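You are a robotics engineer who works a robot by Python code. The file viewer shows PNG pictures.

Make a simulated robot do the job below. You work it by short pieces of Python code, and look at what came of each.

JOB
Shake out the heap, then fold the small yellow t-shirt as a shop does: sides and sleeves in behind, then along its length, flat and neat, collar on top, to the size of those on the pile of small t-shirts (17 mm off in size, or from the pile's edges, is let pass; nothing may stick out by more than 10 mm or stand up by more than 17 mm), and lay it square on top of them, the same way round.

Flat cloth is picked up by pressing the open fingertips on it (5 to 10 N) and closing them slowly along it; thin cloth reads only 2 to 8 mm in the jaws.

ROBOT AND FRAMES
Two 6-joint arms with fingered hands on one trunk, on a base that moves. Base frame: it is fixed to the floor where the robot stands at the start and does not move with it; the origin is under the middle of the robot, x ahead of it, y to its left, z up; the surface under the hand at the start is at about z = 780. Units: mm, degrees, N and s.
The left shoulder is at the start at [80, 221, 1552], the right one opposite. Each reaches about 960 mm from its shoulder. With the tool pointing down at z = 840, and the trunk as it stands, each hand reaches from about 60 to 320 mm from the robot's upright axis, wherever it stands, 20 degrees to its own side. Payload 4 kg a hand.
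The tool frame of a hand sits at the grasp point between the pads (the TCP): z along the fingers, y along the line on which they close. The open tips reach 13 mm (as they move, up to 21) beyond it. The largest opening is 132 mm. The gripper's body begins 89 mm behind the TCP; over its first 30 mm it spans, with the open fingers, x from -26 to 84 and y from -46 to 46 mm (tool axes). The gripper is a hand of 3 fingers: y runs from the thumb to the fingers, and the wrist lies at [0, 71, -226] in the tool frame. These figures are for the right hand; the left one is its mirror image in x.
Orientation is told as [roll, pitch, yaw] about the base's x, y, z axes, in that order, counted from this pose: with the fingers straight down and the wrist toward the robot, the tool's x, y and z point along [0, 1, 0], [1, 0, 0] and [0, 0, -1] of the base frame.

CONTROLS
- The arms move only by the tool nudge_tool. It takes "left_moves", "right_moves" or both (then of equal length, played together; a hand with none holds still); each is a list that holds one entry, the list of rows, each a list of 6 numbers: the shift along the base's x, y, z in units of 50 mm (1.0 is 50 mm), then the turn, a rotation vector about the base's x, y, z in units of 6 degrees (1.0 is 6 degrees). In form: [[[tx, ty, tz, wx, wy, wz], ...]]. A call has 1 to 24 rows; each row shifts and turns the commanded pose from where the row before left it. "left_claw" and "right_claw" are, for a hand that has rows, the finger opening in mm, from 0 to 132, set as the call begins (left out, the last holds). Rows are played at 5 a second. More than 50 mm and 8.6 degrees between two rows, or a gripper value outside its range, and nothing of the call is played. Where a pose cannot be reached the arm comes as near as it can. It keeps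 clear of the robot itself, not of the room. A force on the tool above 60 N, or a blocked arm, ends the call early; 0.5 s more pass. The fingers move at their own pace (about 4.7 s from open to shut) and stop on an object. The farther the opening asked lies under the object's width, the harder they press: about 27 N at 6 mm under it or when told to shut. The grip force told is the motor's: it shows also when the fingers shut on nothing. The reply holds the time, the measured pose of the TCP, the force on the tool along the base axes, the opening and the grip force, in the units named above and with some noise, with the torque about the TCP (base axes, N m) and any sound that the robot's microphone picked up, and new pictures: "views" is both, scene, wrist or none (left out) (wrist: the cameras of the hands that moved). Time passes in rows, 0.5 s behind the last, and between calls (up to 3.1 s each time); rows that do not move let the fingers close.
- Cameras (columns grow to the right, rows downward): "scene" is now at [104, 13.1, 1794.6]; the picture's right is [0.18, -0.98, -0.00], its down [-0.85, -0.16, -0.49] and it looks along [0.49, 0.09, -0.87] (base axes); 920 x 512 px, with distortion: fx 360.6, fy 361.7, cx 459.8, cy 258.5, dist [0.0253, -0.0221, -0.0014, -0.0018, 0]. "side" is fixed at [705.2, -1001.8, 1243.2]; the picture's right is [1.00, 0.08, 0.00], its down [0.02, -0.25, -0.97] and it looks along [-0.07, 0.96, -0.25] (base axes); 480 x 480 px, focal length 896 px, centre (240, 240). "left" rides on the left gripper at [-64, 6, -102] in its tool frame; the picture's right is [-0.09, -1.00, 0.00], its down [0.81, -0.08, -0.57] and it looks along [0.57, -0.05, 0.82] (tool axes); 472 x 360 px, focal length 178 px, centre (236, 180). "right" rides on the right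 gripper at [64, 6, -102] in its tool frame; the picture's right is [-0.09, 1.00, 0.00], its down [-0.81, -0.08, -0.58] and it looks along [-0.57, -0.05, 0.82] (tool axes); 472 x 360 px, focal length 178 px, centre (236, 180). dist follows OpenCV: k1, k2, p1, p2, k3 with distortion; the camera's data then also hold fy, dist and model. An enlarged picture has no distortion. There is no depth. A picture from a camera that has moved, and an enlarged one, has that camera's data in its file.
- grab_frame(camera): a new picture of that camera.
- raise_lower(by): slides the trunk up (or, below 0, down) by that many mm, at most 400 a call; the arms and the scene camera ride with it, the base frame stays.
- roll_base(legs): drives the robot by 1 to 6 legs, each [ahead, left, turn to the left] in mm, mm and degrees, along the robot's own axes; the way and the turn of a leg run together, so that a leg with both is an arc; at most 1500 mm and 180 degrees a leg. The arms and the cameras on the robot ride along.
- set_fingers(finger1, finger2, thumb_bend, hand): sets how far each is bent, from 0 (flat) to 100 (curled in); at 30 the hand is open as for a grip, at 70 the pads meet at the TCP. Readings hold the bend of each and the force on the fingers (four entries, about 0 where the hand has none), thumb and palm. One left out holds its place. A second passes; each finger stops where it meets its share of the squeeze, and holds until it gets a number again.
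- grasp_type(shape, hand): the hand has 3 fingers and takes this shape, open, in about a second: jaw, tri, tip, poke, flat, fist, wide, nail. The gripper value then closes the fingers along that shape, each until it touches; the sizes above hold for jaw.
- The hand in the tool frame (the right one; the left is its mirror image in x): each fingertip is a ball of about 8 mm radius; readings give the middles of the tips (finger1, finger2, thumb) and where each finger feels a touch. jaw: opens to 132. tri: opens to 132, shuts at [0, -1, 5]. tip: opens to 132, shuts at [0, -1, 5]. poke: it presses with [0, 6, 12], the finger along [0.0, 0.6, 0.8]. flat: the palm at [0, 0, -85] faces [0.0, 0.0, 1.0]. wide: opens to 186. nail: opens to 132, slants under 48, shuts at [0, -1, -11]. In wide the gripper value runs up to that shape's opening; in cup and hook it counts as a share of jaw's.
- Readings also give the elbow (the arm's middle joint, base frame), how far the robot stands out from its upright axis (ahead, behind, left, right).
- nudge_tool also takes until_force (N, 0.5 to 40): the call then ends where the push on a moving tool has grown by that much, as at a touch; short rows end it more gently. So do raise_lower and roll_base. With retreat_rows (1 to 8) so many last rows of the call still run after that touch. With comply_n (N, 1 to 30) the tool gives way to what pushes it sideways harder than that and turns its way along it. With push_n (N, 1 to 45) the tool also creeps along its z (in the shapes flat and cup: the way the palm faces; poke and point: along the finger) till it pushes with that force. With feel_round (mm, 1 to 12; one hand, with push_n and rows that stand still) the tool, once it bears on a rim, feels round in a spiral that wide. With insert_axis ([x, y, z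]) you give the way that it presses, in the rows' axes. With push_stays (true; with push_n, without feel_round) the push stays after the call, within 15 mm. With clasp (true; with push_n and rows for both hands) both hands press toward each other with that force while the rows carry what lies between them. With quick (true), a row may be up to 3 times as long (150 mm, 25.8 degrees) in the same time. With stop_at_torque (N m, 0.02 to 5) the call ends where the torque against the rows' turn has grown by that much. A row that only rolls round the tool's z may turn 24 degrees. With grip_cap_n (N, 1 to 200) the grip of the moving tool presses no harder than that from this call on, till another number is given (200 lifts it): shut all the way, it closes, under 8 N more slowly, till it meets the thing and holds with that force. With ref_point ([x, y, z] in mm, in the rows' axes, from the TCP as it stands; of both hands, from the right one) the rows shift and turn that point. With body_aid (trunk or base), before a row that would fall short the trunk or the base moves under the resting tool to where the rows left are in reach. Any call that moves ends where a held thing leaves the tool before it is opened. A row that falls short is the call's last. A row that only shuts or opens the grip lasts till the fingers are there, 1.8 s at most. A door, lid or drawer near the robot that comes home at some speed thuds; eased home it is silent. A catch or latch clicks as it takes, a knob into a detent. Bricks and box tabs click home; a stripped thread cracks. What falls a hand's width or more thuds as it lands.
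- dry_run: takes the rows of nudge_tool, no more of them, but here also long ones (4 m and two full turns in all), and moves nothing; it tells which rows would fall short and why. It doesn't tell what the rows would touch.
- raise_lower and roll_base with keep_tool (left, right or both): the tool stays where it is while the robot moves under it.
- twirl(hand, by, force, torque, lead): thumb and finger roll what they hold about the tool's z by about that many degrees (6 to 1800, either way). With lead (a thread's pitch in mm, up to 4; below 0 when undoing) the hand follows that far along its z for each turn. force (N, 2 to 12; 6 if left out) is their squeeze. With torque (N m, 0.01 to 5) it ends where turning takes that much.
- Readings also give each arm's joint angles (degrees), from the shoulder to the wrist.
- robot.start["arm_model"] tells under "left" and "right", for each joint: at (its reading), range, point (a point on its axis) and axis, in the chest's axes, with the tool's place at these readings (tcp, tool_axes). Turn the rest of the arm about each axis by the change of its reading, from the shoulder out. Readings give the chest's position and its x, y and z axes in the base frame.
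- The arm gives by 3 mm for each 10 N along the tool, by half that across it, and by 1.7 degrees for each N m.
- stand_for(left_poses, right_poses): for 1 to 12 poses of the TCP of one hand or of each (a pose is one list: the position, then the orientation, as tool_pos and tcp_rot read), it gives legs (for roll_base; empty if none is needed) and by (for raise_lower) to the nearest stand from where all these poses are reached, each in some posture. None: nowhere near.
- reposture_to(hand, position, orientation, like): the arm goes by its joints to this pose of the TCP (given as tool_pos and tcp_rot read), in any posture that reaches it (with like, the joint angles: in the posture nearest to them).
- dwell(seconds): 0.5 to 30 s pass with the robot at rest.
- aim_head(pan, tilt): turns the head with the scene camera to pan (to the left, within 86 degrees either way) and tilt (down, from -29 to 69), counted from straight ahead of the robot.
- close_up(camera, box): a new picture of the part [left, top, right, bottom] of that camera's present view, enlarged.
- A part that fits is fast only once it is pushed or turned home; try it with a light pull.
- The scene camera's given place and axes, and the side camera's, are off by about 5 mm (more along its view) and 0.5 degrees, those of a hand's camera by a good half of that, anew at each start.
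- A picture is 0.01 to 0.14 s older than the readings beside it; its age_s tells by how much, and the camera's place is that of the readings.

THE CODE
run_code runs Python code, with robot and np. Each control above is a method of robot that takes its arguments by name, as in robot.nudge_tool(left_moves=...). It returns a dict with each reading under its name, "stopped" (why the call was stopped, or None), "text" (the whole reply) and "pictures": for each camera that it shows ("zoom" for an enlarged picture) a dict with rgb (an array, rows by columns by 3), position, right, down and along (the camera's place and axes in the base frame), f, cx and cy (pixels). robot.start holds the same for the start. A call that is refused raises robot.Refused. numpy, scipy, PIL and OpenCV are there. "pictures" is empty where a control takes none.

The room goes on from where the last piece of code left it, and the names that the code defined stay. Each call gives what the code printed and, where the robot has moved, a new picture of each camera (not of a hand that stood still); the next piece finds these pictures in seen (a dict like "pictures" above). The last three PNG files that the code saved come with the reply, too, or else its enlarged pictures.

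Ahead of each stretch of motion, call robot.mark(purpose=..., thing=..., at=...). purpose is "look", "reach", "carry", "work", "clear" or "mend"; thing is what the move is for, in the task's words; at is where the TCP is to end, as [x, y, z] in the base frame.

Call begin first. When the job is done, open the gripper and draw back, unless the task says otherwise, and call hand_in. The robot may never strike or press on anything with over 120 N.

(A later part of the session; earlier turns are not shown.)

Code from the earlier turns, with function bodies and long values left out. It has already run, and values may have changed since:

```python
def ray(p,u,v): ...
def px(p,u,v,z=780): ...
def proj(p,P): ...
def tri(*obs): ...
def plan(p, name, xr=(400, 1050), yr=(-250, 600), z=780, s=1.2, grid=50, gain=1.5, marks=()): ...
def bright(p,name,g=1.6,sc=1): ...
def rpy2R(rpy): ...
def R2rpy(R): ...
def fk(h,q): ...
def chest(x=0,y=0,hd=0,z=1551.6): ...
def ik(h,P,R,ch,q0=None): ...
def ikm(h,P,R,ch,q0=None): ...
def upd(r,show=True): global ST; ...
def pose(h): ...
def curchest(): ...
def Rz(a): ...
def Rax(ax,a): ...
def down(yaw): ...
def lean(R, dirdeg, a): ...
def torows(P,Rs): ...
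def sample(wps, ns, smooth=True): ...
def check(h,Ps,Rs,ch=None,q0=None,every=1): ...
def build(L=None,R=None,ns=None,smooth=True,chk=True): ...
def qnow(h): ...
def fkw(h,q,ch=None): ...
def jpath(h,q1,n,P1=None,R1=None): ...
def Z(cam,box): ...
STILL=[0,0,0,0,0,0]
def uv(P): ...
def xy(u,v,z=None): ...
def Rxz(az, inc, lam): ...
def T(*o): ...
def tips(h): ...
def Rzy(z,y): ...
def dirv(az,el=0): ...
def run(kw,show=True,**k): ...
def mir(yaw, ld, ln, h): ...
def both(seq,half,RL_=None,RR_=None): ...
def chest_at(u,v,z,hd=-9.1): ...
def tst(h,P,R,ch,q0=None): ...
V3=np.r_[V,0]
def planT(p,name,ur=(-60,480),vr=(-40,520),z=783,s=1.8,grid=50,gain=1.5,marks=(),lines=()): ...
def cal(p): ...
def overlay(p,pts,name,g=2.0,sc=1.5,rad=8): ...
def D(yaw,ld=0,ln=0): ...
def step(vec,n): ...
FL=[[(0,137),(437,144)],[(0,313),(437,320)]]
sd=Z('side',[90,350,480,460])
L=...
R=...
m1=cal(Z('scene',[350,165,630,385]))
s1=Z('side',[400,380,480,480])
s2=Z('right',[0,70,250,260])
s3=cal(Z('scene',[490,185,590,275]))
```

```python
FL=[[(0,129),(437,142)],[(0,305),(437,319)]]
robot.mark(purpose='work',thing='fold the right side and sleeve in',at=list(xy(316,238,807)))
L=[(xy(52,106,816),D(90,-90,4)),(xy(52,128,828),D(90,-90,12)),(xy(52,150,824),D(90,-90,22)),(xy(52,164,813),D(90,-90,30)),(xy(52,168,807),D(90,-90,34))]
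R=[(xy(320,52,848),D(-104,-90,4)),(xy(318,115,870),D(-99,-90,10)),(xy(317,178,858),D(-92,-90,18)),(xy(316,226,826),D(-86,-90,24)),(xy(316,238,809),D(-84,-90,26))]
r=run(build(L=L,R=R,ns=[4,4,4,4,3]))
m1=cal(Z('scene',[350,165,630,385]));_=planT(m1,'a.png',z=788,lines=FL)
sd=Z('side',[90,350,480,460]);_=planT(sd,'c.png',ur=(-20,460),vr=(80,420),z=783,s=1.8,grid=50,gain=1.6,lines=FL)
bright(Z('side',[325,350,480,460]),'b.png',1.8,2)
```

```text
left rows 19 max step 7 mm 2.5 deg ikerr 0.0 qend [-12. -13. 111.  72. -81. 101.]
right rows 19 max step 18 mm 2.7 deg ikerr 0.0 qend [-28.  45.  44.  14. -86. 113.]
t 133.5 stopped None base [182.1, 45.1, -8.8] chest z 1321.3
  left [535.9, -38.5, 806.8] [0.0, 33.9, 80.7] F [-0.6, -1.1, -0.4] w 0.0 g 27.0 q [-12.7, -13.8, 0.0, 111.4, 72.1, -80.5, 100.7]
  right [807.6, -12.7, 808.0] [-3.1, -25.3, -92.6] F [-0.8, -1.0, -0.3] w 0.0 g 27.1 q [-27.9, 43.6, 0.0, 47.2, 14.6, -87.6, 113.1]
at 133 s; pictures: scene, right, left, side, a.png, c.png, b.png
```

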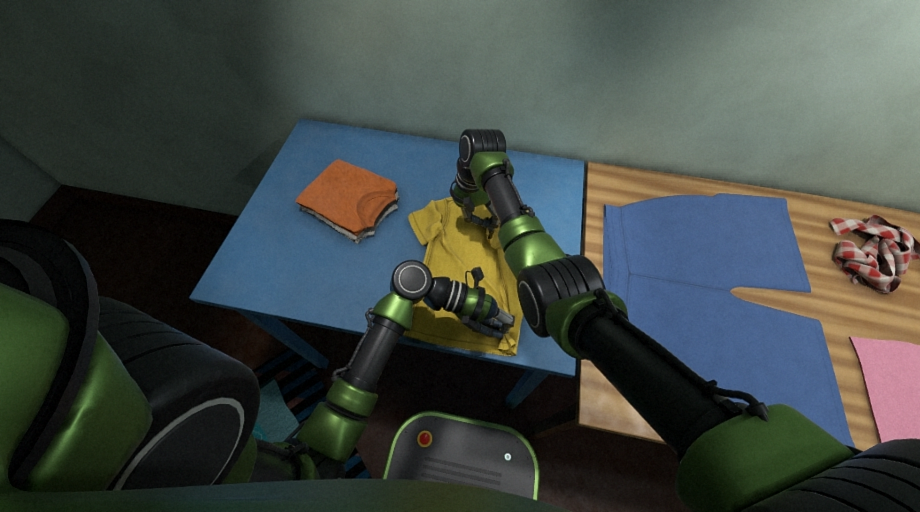

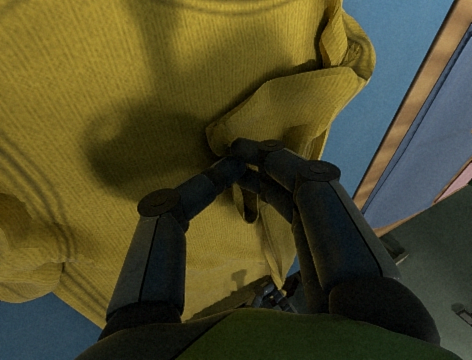

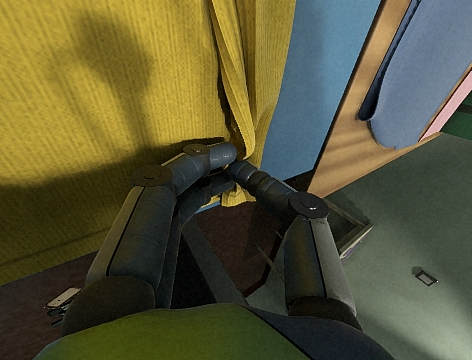

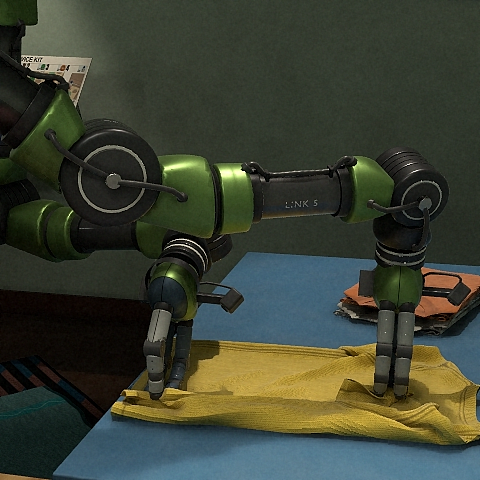

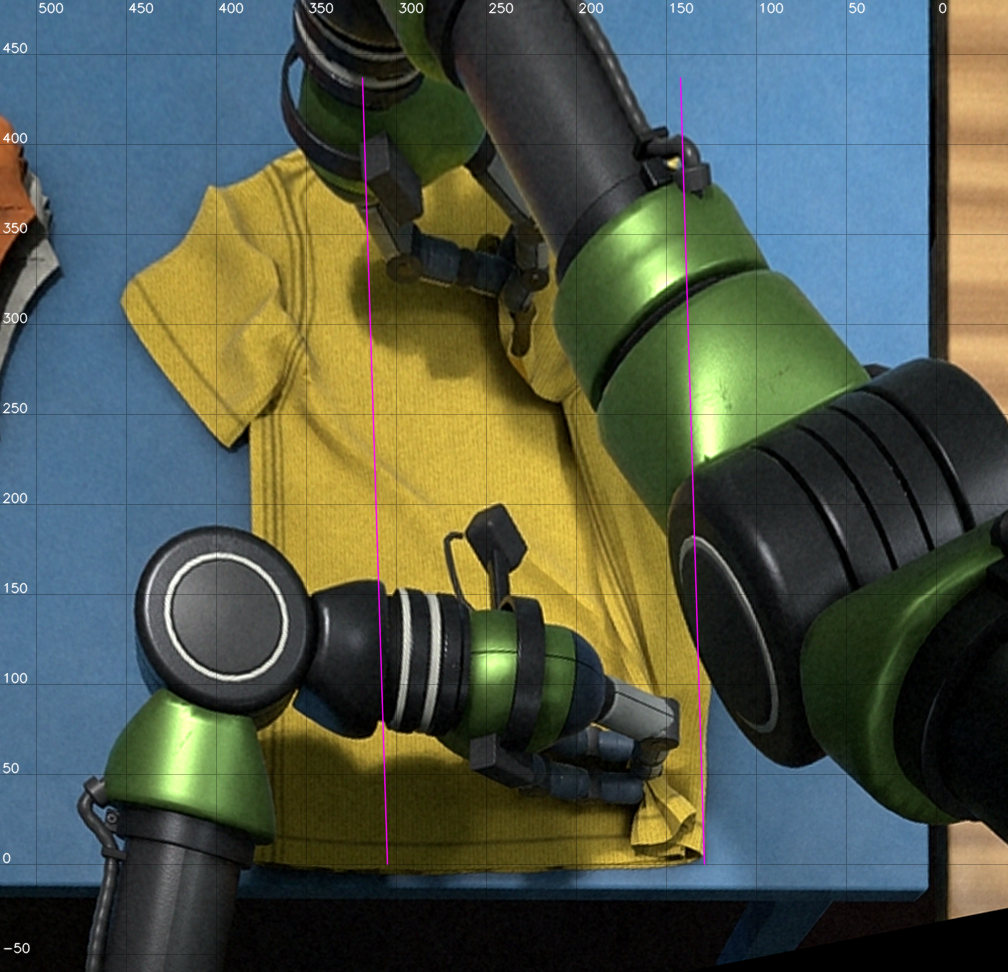

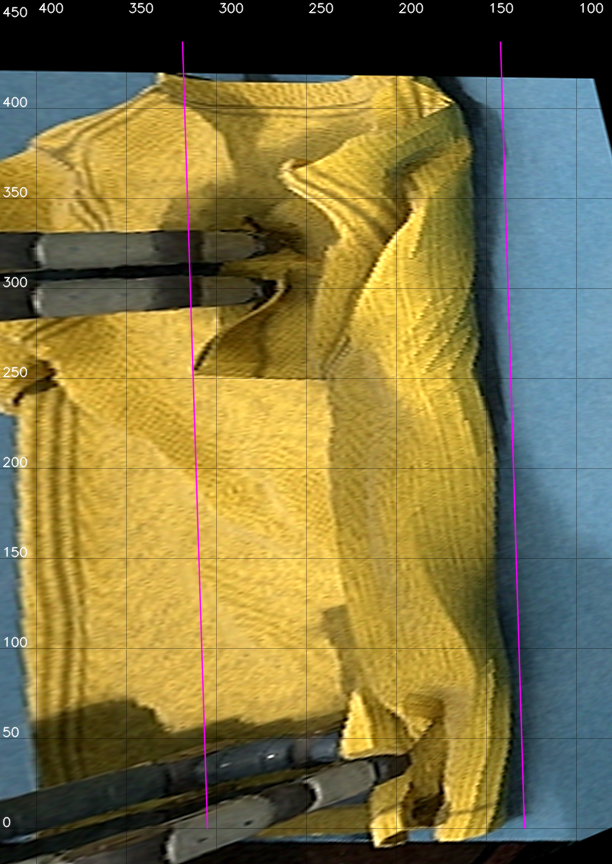

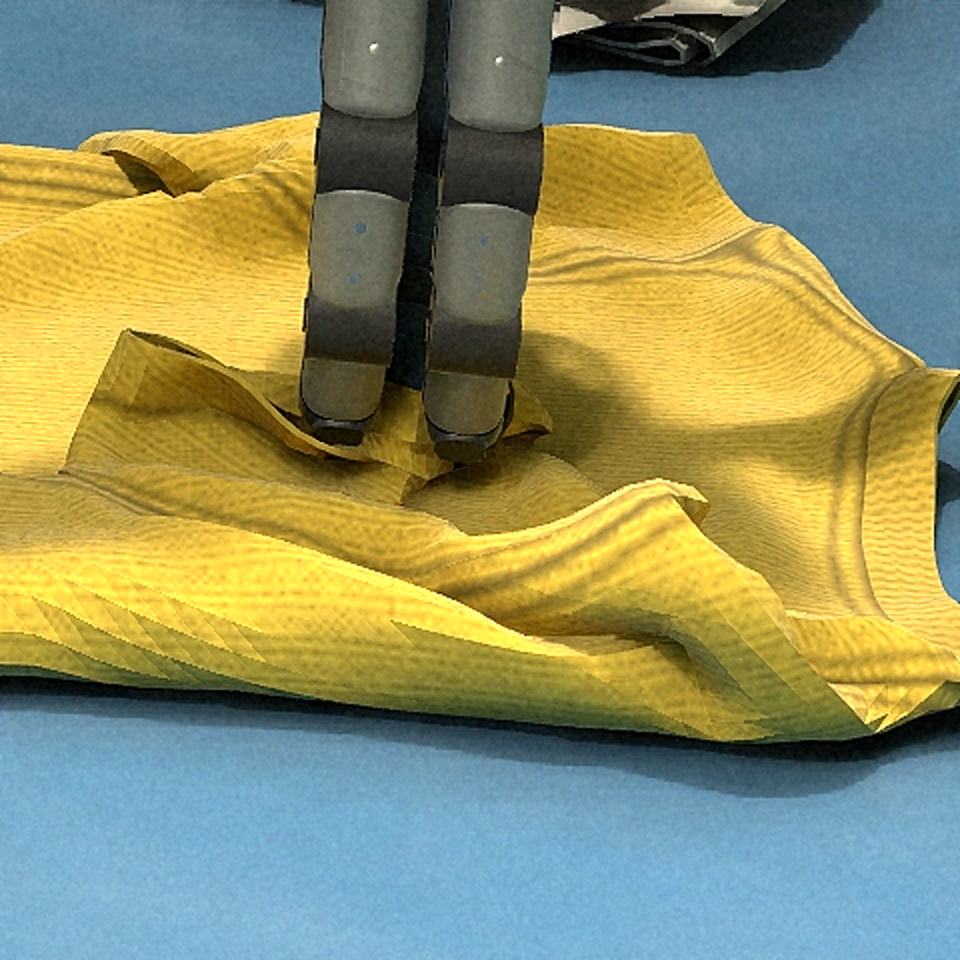

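```python
robot.mark(purpose='clear',thing='right side of the yellow t-shirt',at=list(xy(320,290,850)))
L=[(xy(52,172,811),D(90,-90,34)),(xy(52,186,811),D(90,-90,28)),(xy(52,225,810),D(90,-90,14)),(xy(52,245,850),D(90,-90,8))]
R=[(xy(316,242,812),D(-84,-90,25)),(xy(316,254,811),D(-86,-90,20)),(xy(316,290,811),D(-90,-90,10)),(xy(322,280,870),D(-95,0,0))]
r=run(build(L=L,R=R,ns=[3,2,5,4]),left_claw=24,right_claw=24)
m1=cal(Z('scene',[350,165,630,385]));_=planT(m1,'a.png',z=788,lines=FL)
bright(Z('side',[60,300,480,480]),'b.png',1.8,2.2)
```

```text
left rows 14 max step 15 mm 3.0 deg ikerr 0.0 qend [-14. -10. 126.  47. -98. 118.]
right rows 14 max step 22 mm 2.8 deg ikerr 0.0 qend [-23.  37.  67.  35. -84. 121.]
t 136.9 stopped None base [182.1, 45.1, -8.8] chest z 1321.3
  left [548.5, 37.2, 850.5] [0.2, 8.1, 80.4] F [-0.3, -0.1, -0.8] w 25.2 g 0.2 q [-13.8, -10.1, 0.0, 126.8, 47.2, -98.7, 118.3]
  right [820.2, 27.7, 870.6] [0.2, -0.3, -104.3] F [-0.2, 0.1, -0.6] w 24.5 g 0.0 q [-23.2, 36.6, 0.0, 69.0, 34.1, -84.7, 121.7]
at 137 s; pictures: scene, right, left, side, a.png, b.png
```

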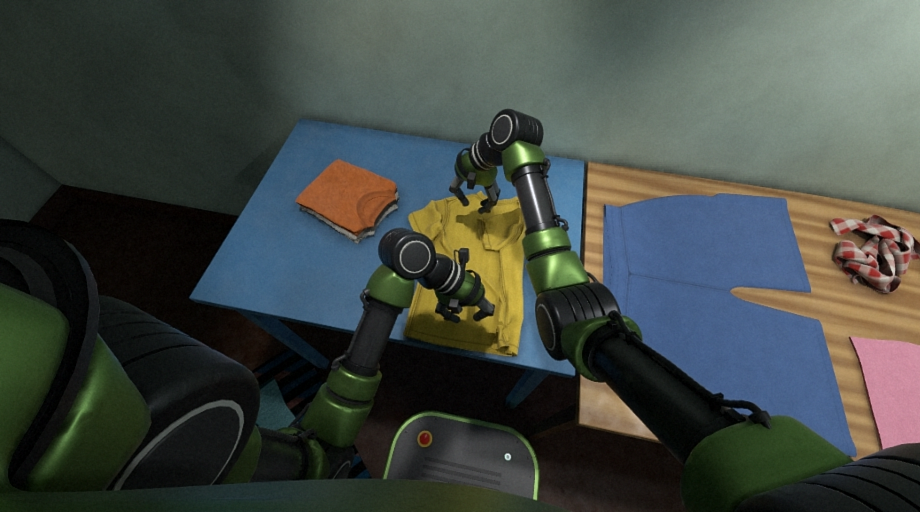

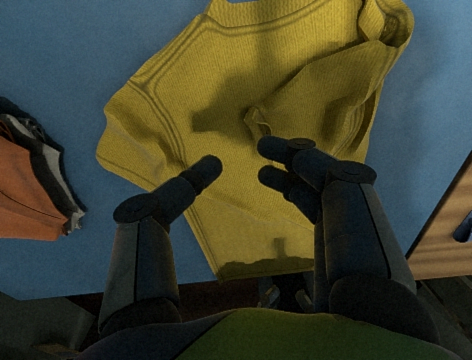

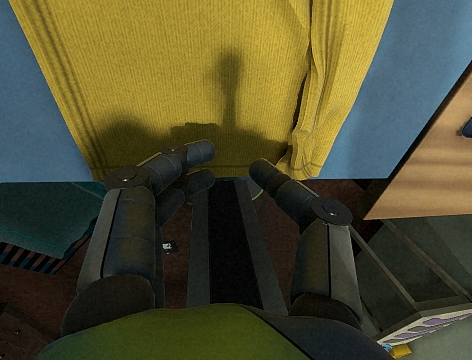

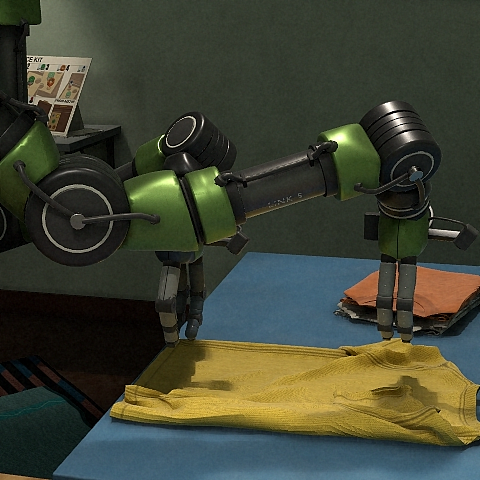

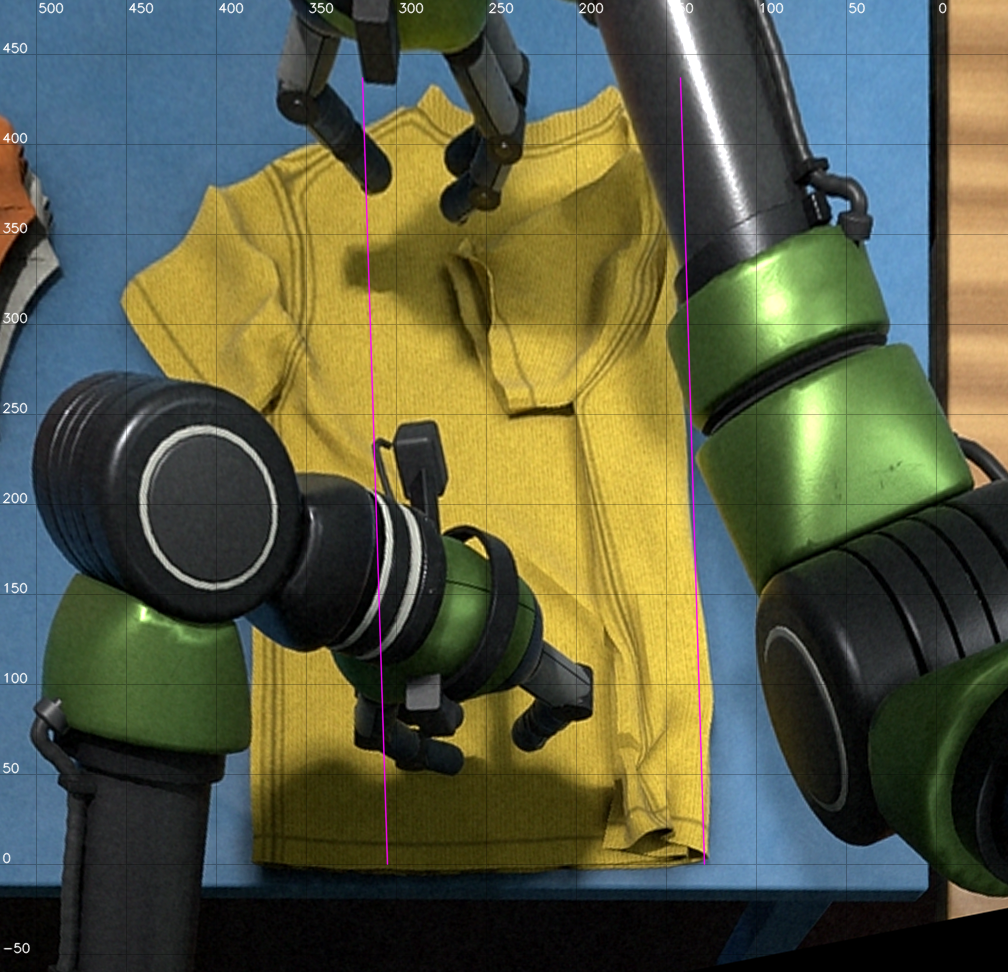

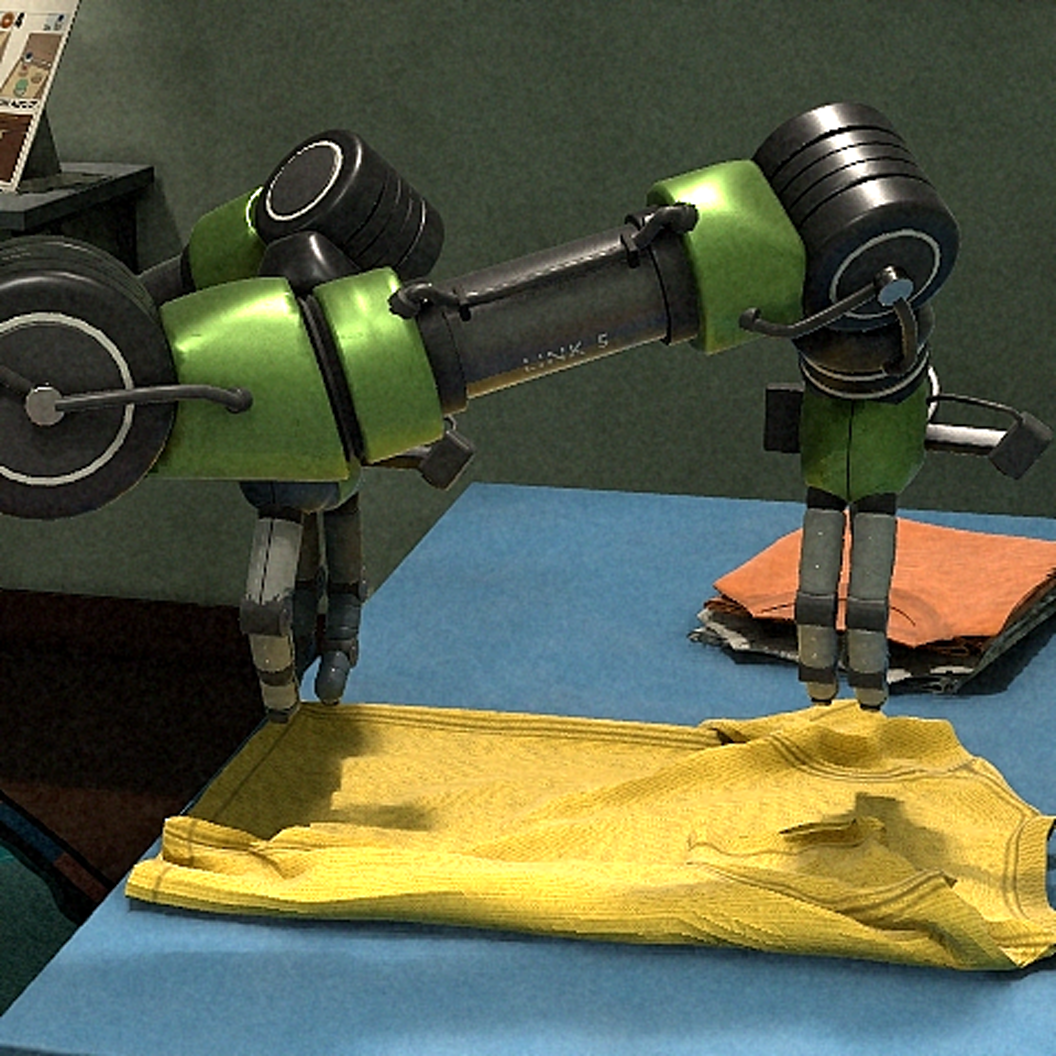

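```python
s1=cal(Z('scene',[475,280,545,365]));bright(s1,'a.png',1.6,1.5)
s2=Z('right',[220,0,440,170]);bright(s2,'b.png',2.0,2.2)
s3=Z('side',[100,360,220,440]);bright(s3,'c.png',1.7,2)
s4=Z('side',[325,350,480,460])
```

```text
at 137 s; pictures: a.png, b.png, c.png
```

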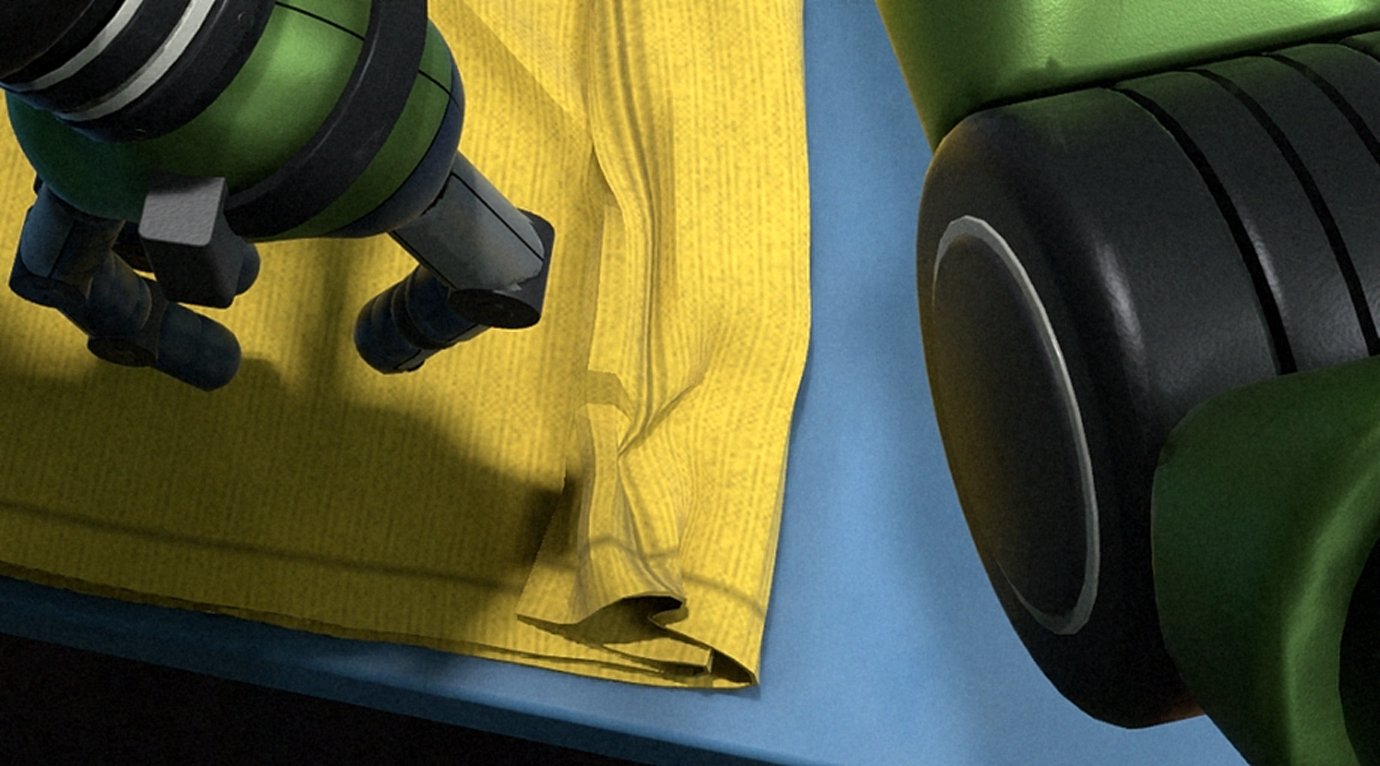

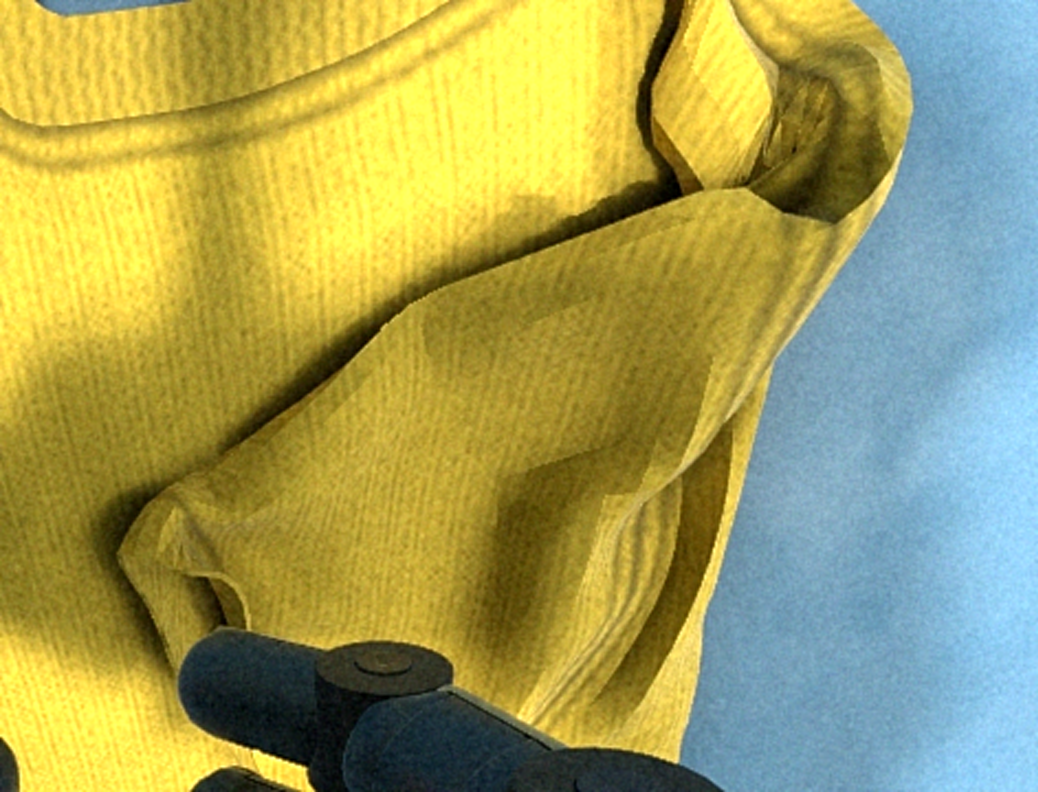

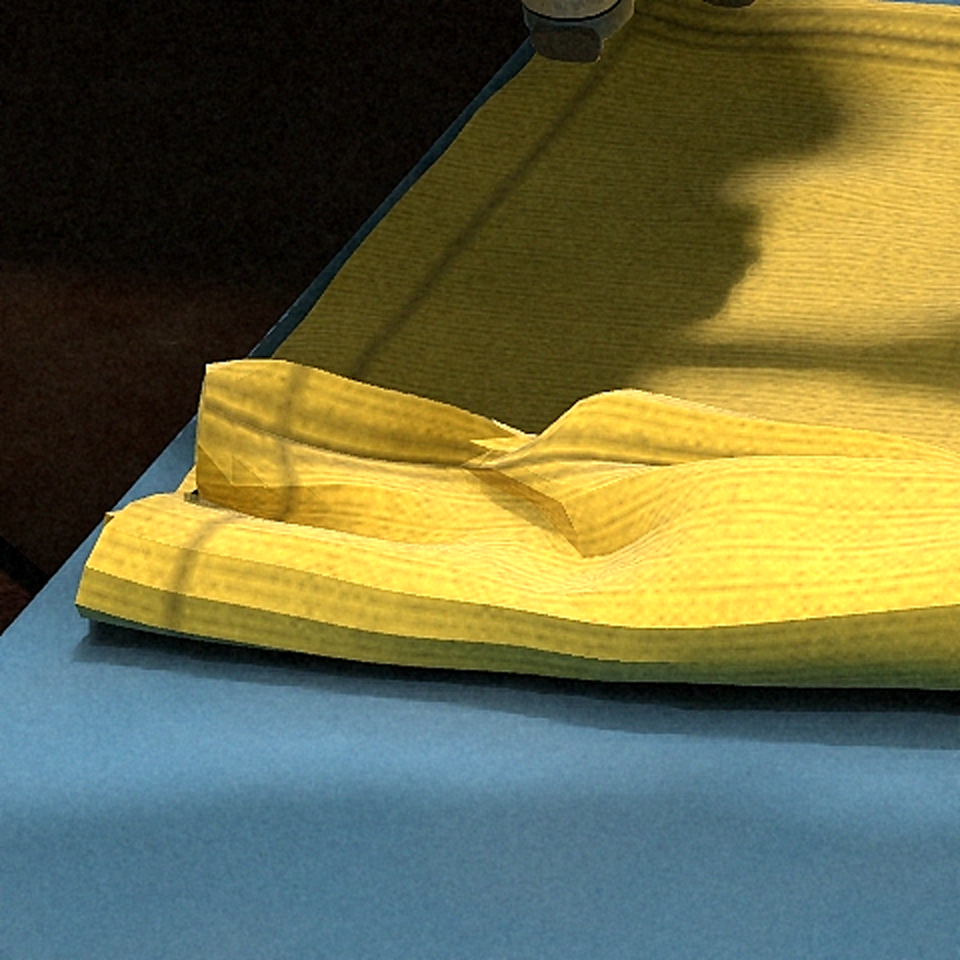

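```python
robot.mark(purpose='work',thing='smooth and press the right fold flat',at=list(xy(385,176,800)))
L=[(xy(22,160,835),D(90)),(xy(18,146,812),D(90)),(xy(18,160,805),D(90)),(xy(18,186,804),D(90))]
R=[(xy(352,170,865),D(-100)),(xy(358,148,838),D(-100)),(xy(370,160,820),D(-100)),(xy(382,174,806),D(-100))]
r=run(build(L=L,R=R,ns=[6,3,3,4]),left_claw=0,right_claw=0)
r=upd(robot.nudge_tool(left_moves=[[STILL]*3],right_moves=[[STILL]*3],push_n=5))
bright(Z('side',[60,300,480,480]),'a.png',1.8,2.2)
L=[(xy(18,186,815),D(90)),(xy(45,178,835),D(90))]
R=[(xy(382,174,820),D(-100)),(xy(345,170,850),D(-100))]
r=run(build(L=L,R=R,ns=[2,3]))
bright(Z('side',[60,300,480,480]),'b.png',1.8,2.2)
```

```text
left rows 16 max step 21 mm 1.4 deg ikerr 0.0 qend [-32. -11. 121.  33. -87. 127.]
right rows 16 max step 25 mm 0.8 deg ikerr 0.0 qend [-12.  41.  50.  38. -77. 108.]
t 140.8 stopped None base [182.1, 45.1, -8.8] chest z 1321.3
  left [504.6, -16.6, 804.2] [0.3, -0.1, 80.7] F [-0.8, -0.7, -0.3] w 0.0 g 26.7 q [-32.7, -11.3, 0.0, 121.9, 32.9, -87.1, 127.7]
  right [862.0, -87.7, 805.7] [-0.1, 0.1, -109.5] F [-0.8, 0.0, 0.4] w 0.0 g 27.5 q [-11.8, 39.9, 0.0, 52.3, 37.6, -77.4, 108.9]
t 142.0 stopped None base [182.1, 45.1, -8.8] chest z 1321.3
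  left [504.6, -16.5, 797.8] [0.3, -0.1, 80.7] F [-1.1, -0.4, 0.2] w 0.0 g 26.6 q [-32.7, -11.5, 0.0, 121.0, 33.0, -86.3, 127.1]
  right [862.0, -86.9, 799.8] [-0.1, 0.1, -109.5] F [-0.3, -0.4, 1.0] w 0.0 g 27.2 q [-11.9, 40.0, 0.0, 51.0, 37.8, -76.5, 108.3]
left rows 5 max step 15 mm 0.2 deg ikerr 0.0 qend [-31.  -5. 121.  34. -93. 129.]
right rows 5 max step 21 mm 0.1 deg ikerr 0.0 qend [-12.  34.  70.  36. -87. 116.]
t 144.8 stopped None base [182.1, 45.1, -8.8] chest z 1321.3
  left [530.1, -27.8, 835.4] [-0.1, -0.2, 80.7] F [-1.3, -0.2, -0.6] w 0.0 g 2.9 q [-31.5, -5.9, 0.0, 122.2, 33.2, -92.5, 129.6]
  right [825.0, -84.9, 850.1] [-0.1, 0.1, -109.5] F [-0.4, 0.1, -0.4] w 0.0 g 3.0 q [-12.3, 32.8, 0.0, 71.9, 36.5, -87.2, 116.9]
at 145 s; pictures: scene, right, left, side, a.png, b.png
```

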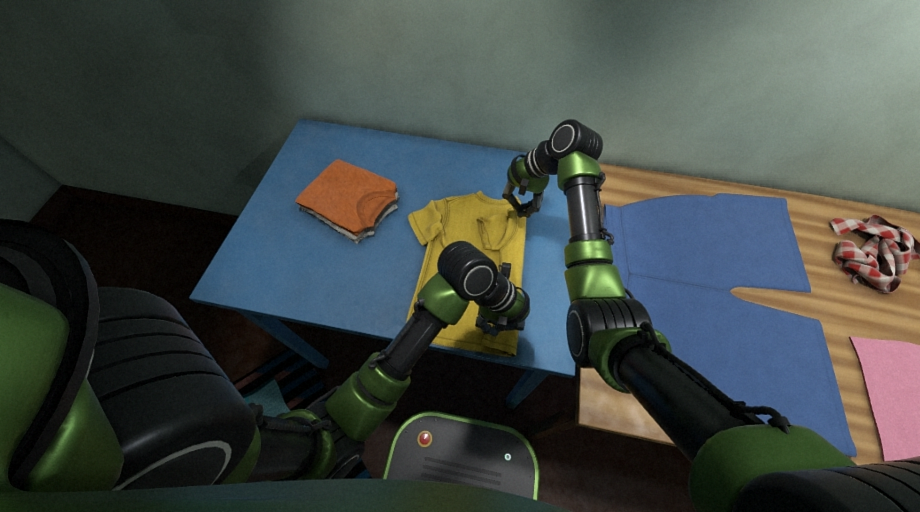

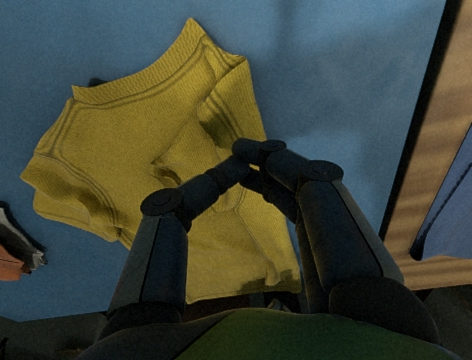

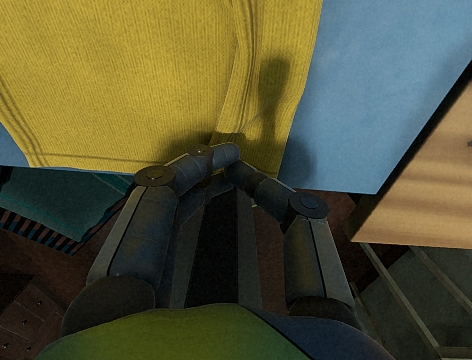

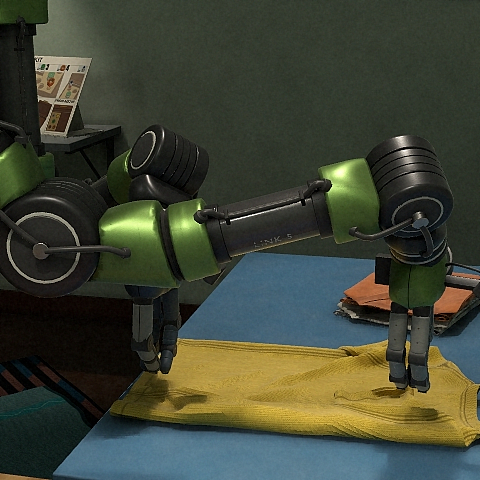

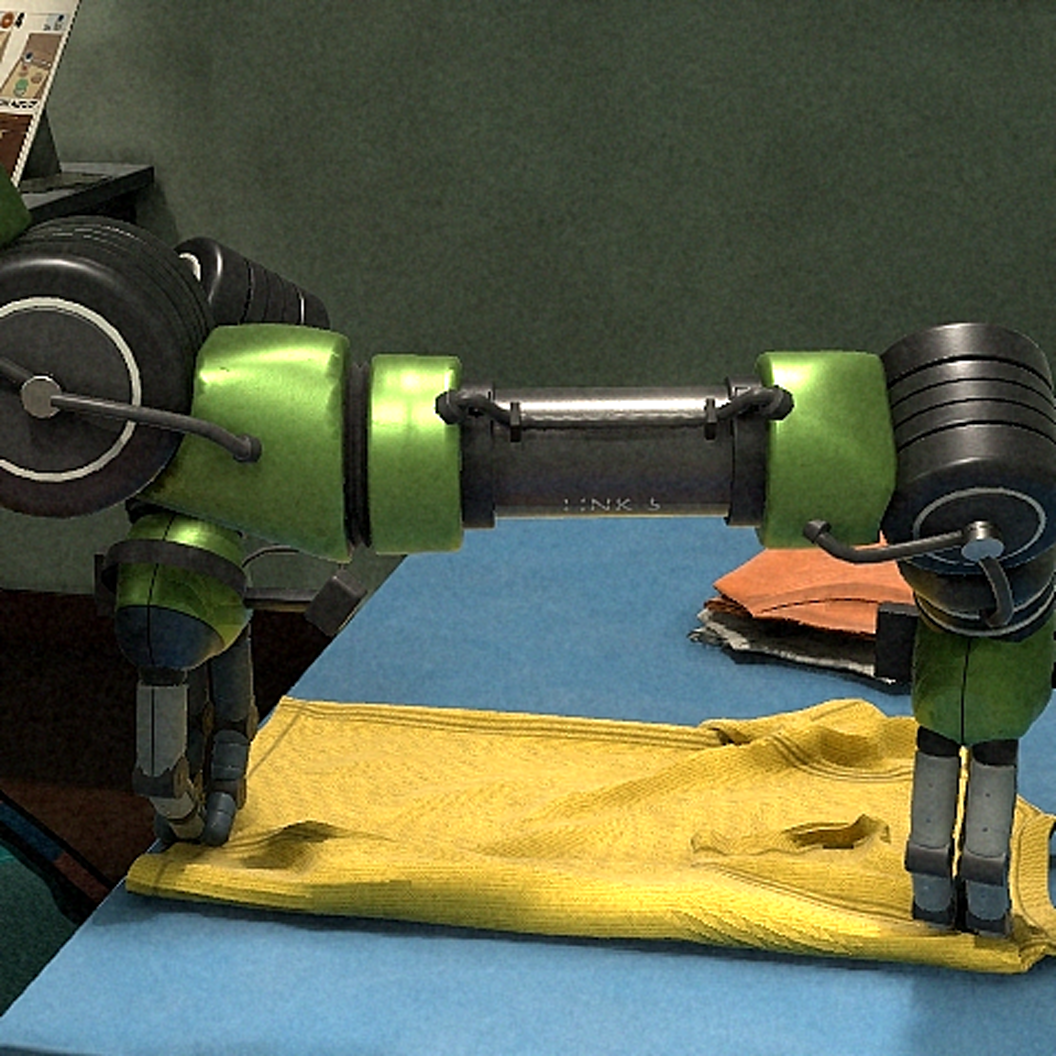

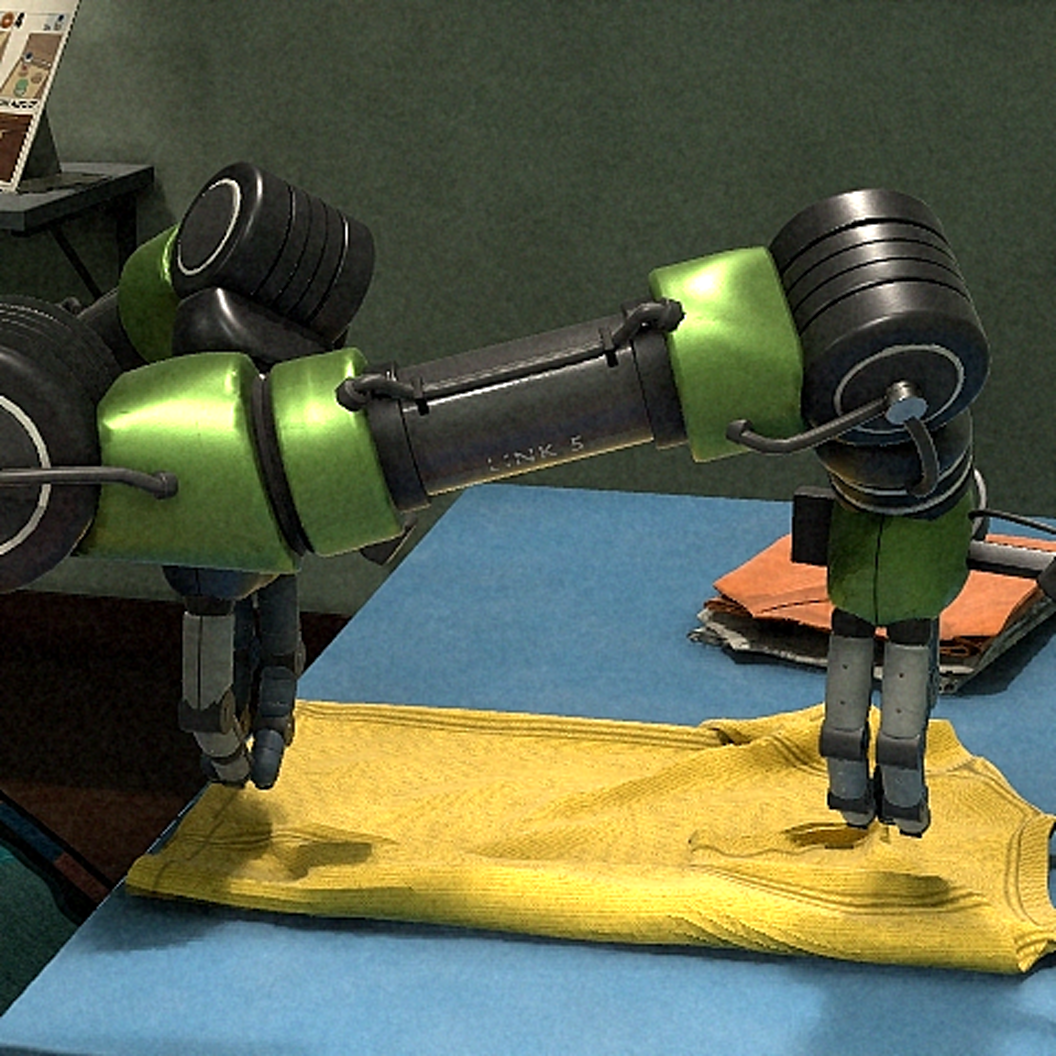

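```python
robot.mark(purpose='work',thing='smooth the right cuff flat',at=list(xy(320,268,799)))
L=[(xy(70,300,870),D(98)),(xy(120,400,880),D(110)),(xy(170,450,880),D(118)),(xy(200,465,880),D(122))]
R=[(xy(324,222,825),D(-100)),(xy(322,238,807),D(-100)),(xy(320,266,803),D(-100)),(xy(320,268,798),D(-100))]
r=run(build(L=L,R=R,ns=[4,3,4,2]),left_claw=26)
L=[(xy(240,460,870),D(125)),(xy(288,436,850),D(128))]
R=[(xy(320,268,825),D(-100)),(xy(170,215,880),D(-100))]
robot.mark(purpose='reach',thing='left sleeve and side of the yellow t-shirt',at=list(xy(290,432,797)))
r=run(build(L=L,R=R,ns=[2,6]),right_claw=28)
m1=cal(Z('scene',[350,165,630,385]));_=planT(m1,'a.png',z=786,lines=FL)
_=planT(robot.grab_frame(camera='left')['pictures']['left'],'b.png',ur=(200,440),vr=(300,520),z=785,s=3.5,grid=20,gain=1.5,lines=FL)
```

```text
left rows 13 max step 42 mm 4.0 deg ikerr 0.0 qend [  15.   10.  111.   39. -104.  123.]
right rows 13 max step 19 mm 0.1 deg ikerr 0.0 qend [-22.  34.  60.  34. -74. 119.]
t 148.5 stopped None base [182.1, 45.1, -8.8] chest z 1321.3
  left [730.0, 230.3, 879.4] [0.1, 0.4, 112.6] F [-0.8, -0.4, -0.4] w 24.8 g 0.1 q [15.4, 9.5, 0.0, 112.4, 40.0, -104.4, 122.5]
  right [816.3, 16.6, 798.0] [-0.2, 0.1, -109.0] F [-0.6, 0.1, 0.1] w 0.0 g 26.5 q [-22.3, 33.4, 0.0, 62.3, 34.4, -74.4, 119.3]
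left rows 8 max step 23 mm 1.6 deg ikerr 0.0 qend [  9.  19.  94.  34. -90. 126.]
right rows 8 max step 44 mm 0.2 deg ikerr 0.0 qend [-23.  12. 109.  32. -95. 134.]
t 150.7 stopped None base [182.1, 45.1, -8.8] chest z 1321.3
  left [812.1, 186.5, 850.2] [-0.1, -0.1, 119.1] F [-0.7, -0.3, -0.9] w 24.8 g 0.2 q [8.5, 18.3, 0.0, 94.9, 33.9, -90.6, 126.7]
  right [659.3, -11.8, 880.1] [0.6, -0.2, -109.0] F [0.1, 0.3, -0.1] w 27.4 g 0.1 q [-23.8, 11.2, 0.0, 110.2, 31.9, -95.0, 134.2]
at 151 s; pictures: scene, right, left, side, a.png, b.png
```

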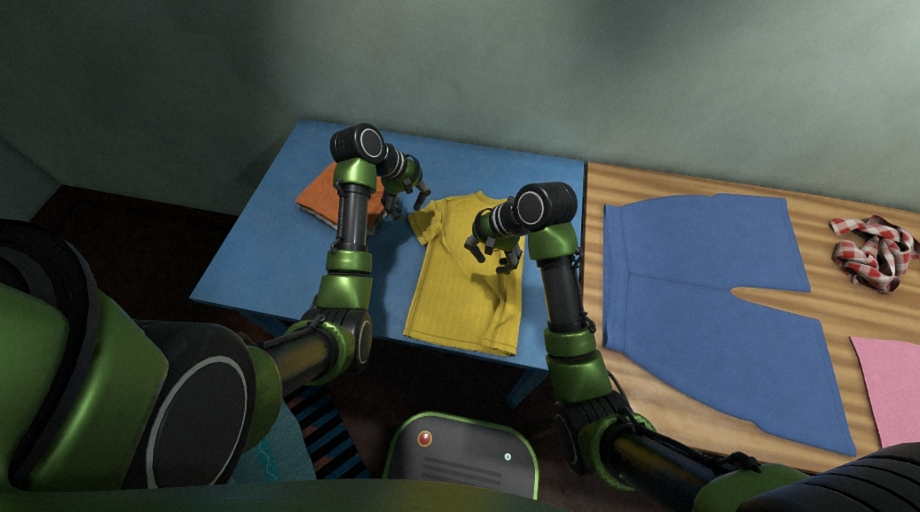

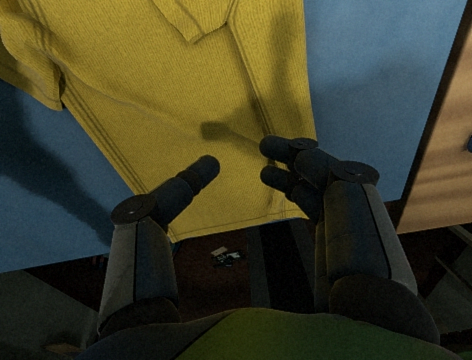

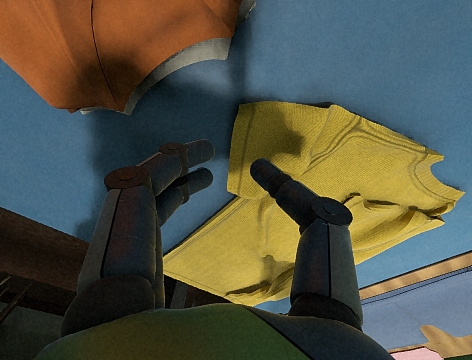

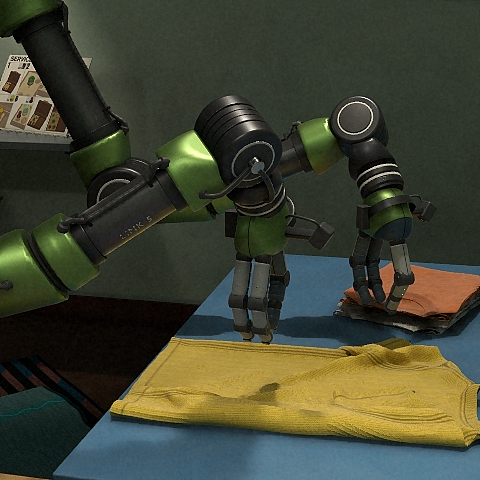

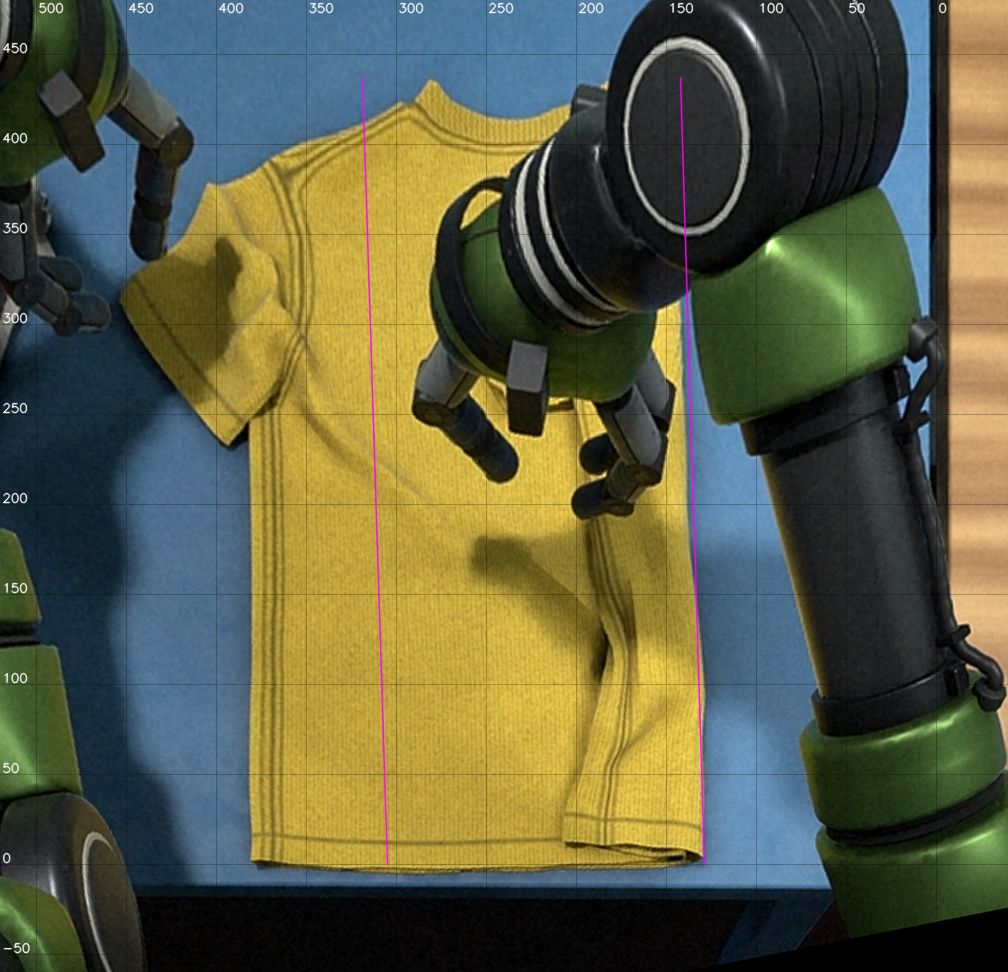

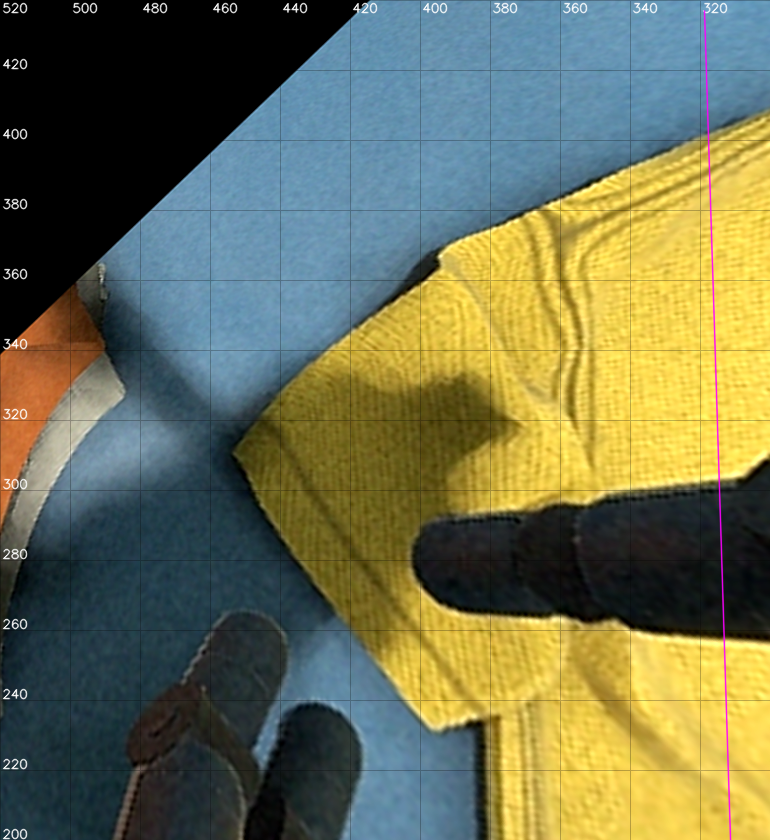

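```python
L=[(xy(288,434,835),D(127)),(xy(287.5,433,815),D(127)),(xy(287.5,433,800),D(127))]
R=[(xy(75,340,850),D(-92)),(xy(50,364,818),D(-90)),(xy(50,364,800),D(-90))]
r=run(build(L=L,R=R,ns=[5,3,3]))
r=upd(robot.nudge_tool(left_moves=[[STILL]*3],right_moves=[[STILL]*3],push_n=6,views='wrist'))
bright(r['pictures']['right'],'c.png',2,1.5)
r=upd(robot.nudge_tool(left_moves=[[STILL]*7],right_moves=[step(-14*V3,4)+[STILL]*3],left_claw=0,right_claw=0,push_n=6))
print(r['left_fingertips'],r['right_fingertips'])
bright(Z('right',[170,90,310,220]),'a.png',2.4,1.6);bright(Z('left',[170,90,310,220]),'b.png',2,1.6)
```

```text
left rows 11 max step 7 mm 0.3 deg ikerr 0.0 qend [  8.  17.  87.  35. -84. 121.]
right rows 11 max step 42 mm 1.5 deg ikerr 0.0 qend [-48.   8. 100.  26. -77. 140.]
t 153.2 stopped None base [182.1, 45.1, -8.8] chest z 1321.3
  left [811.0, 184.4, 799.7] [0.1, -0.1, 117.6] F [-0.7, -0.3, -0.1] w 24.8 g 0.1 q [8.4, 16.7, 0.0, 88.6, 34.6, -84.9, 121.3]
  right [565.2, 154.5, 800.2] [-0.4, -0.3, -99.6] F [-0.4, 0.3, 0.3] w 27.5 g 0.0 q [-48.4, 8.0, 0.0, 100.4, 25.5, -77.6, 140.7]
t 154.4 stopped None base [182.1, 45.1, -8.8] chest z 1321.5
  left [811.3, 183.7, 795.3] [-0.1, 0.2, 117.5] F [-1.3, -0.8, 5.0] w 25.3 g 0.1 q [8.4, 16.6, 0.0, 87.8, 34.9, -83.9, 120.6]
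  right [565.1, 154.4, 795.0] [-0.3, -0.4, -99.6] F [-1.2, -0.3, 6.9] w 28.2 g 0.0 q [-48.4, 7.9, 0.0, 99.5, 25.5, -76.8, 140.3]
t 156.4 stopped None base [182.1, 45.1, -8.8] chest z 1321.3
  left [811.2, 184.0, 794.1] [-0.1, 0.0, 117.6] F [-1.6, 0.4, 4.9] w 0.0 g 27.1 q [8.4, 16.6, 0.0, 87.8, 34.7, -83.9, 120.6]
  right [563.1, 141.2, 796.0] [-0.4, 0.1, -99.6] F [0.2, -0.8, 5.3] w 0.0 g 27.0 q [-47.0, 6.3, 0.0, 101.7, 26.5, -77.6, 139.2]
[[-12.6, 2.9, 4.2], [11.4, -1.3, 3.0], [-0.1, -3.6, 1.9]] [[11.9, 4.2, 4.9], [-12.1, 6.1, 5.7], [0.2, -4.8, 5.1]]
at 157 s; pictures: scene, right, left, side, c.png, a.png, b.png
```

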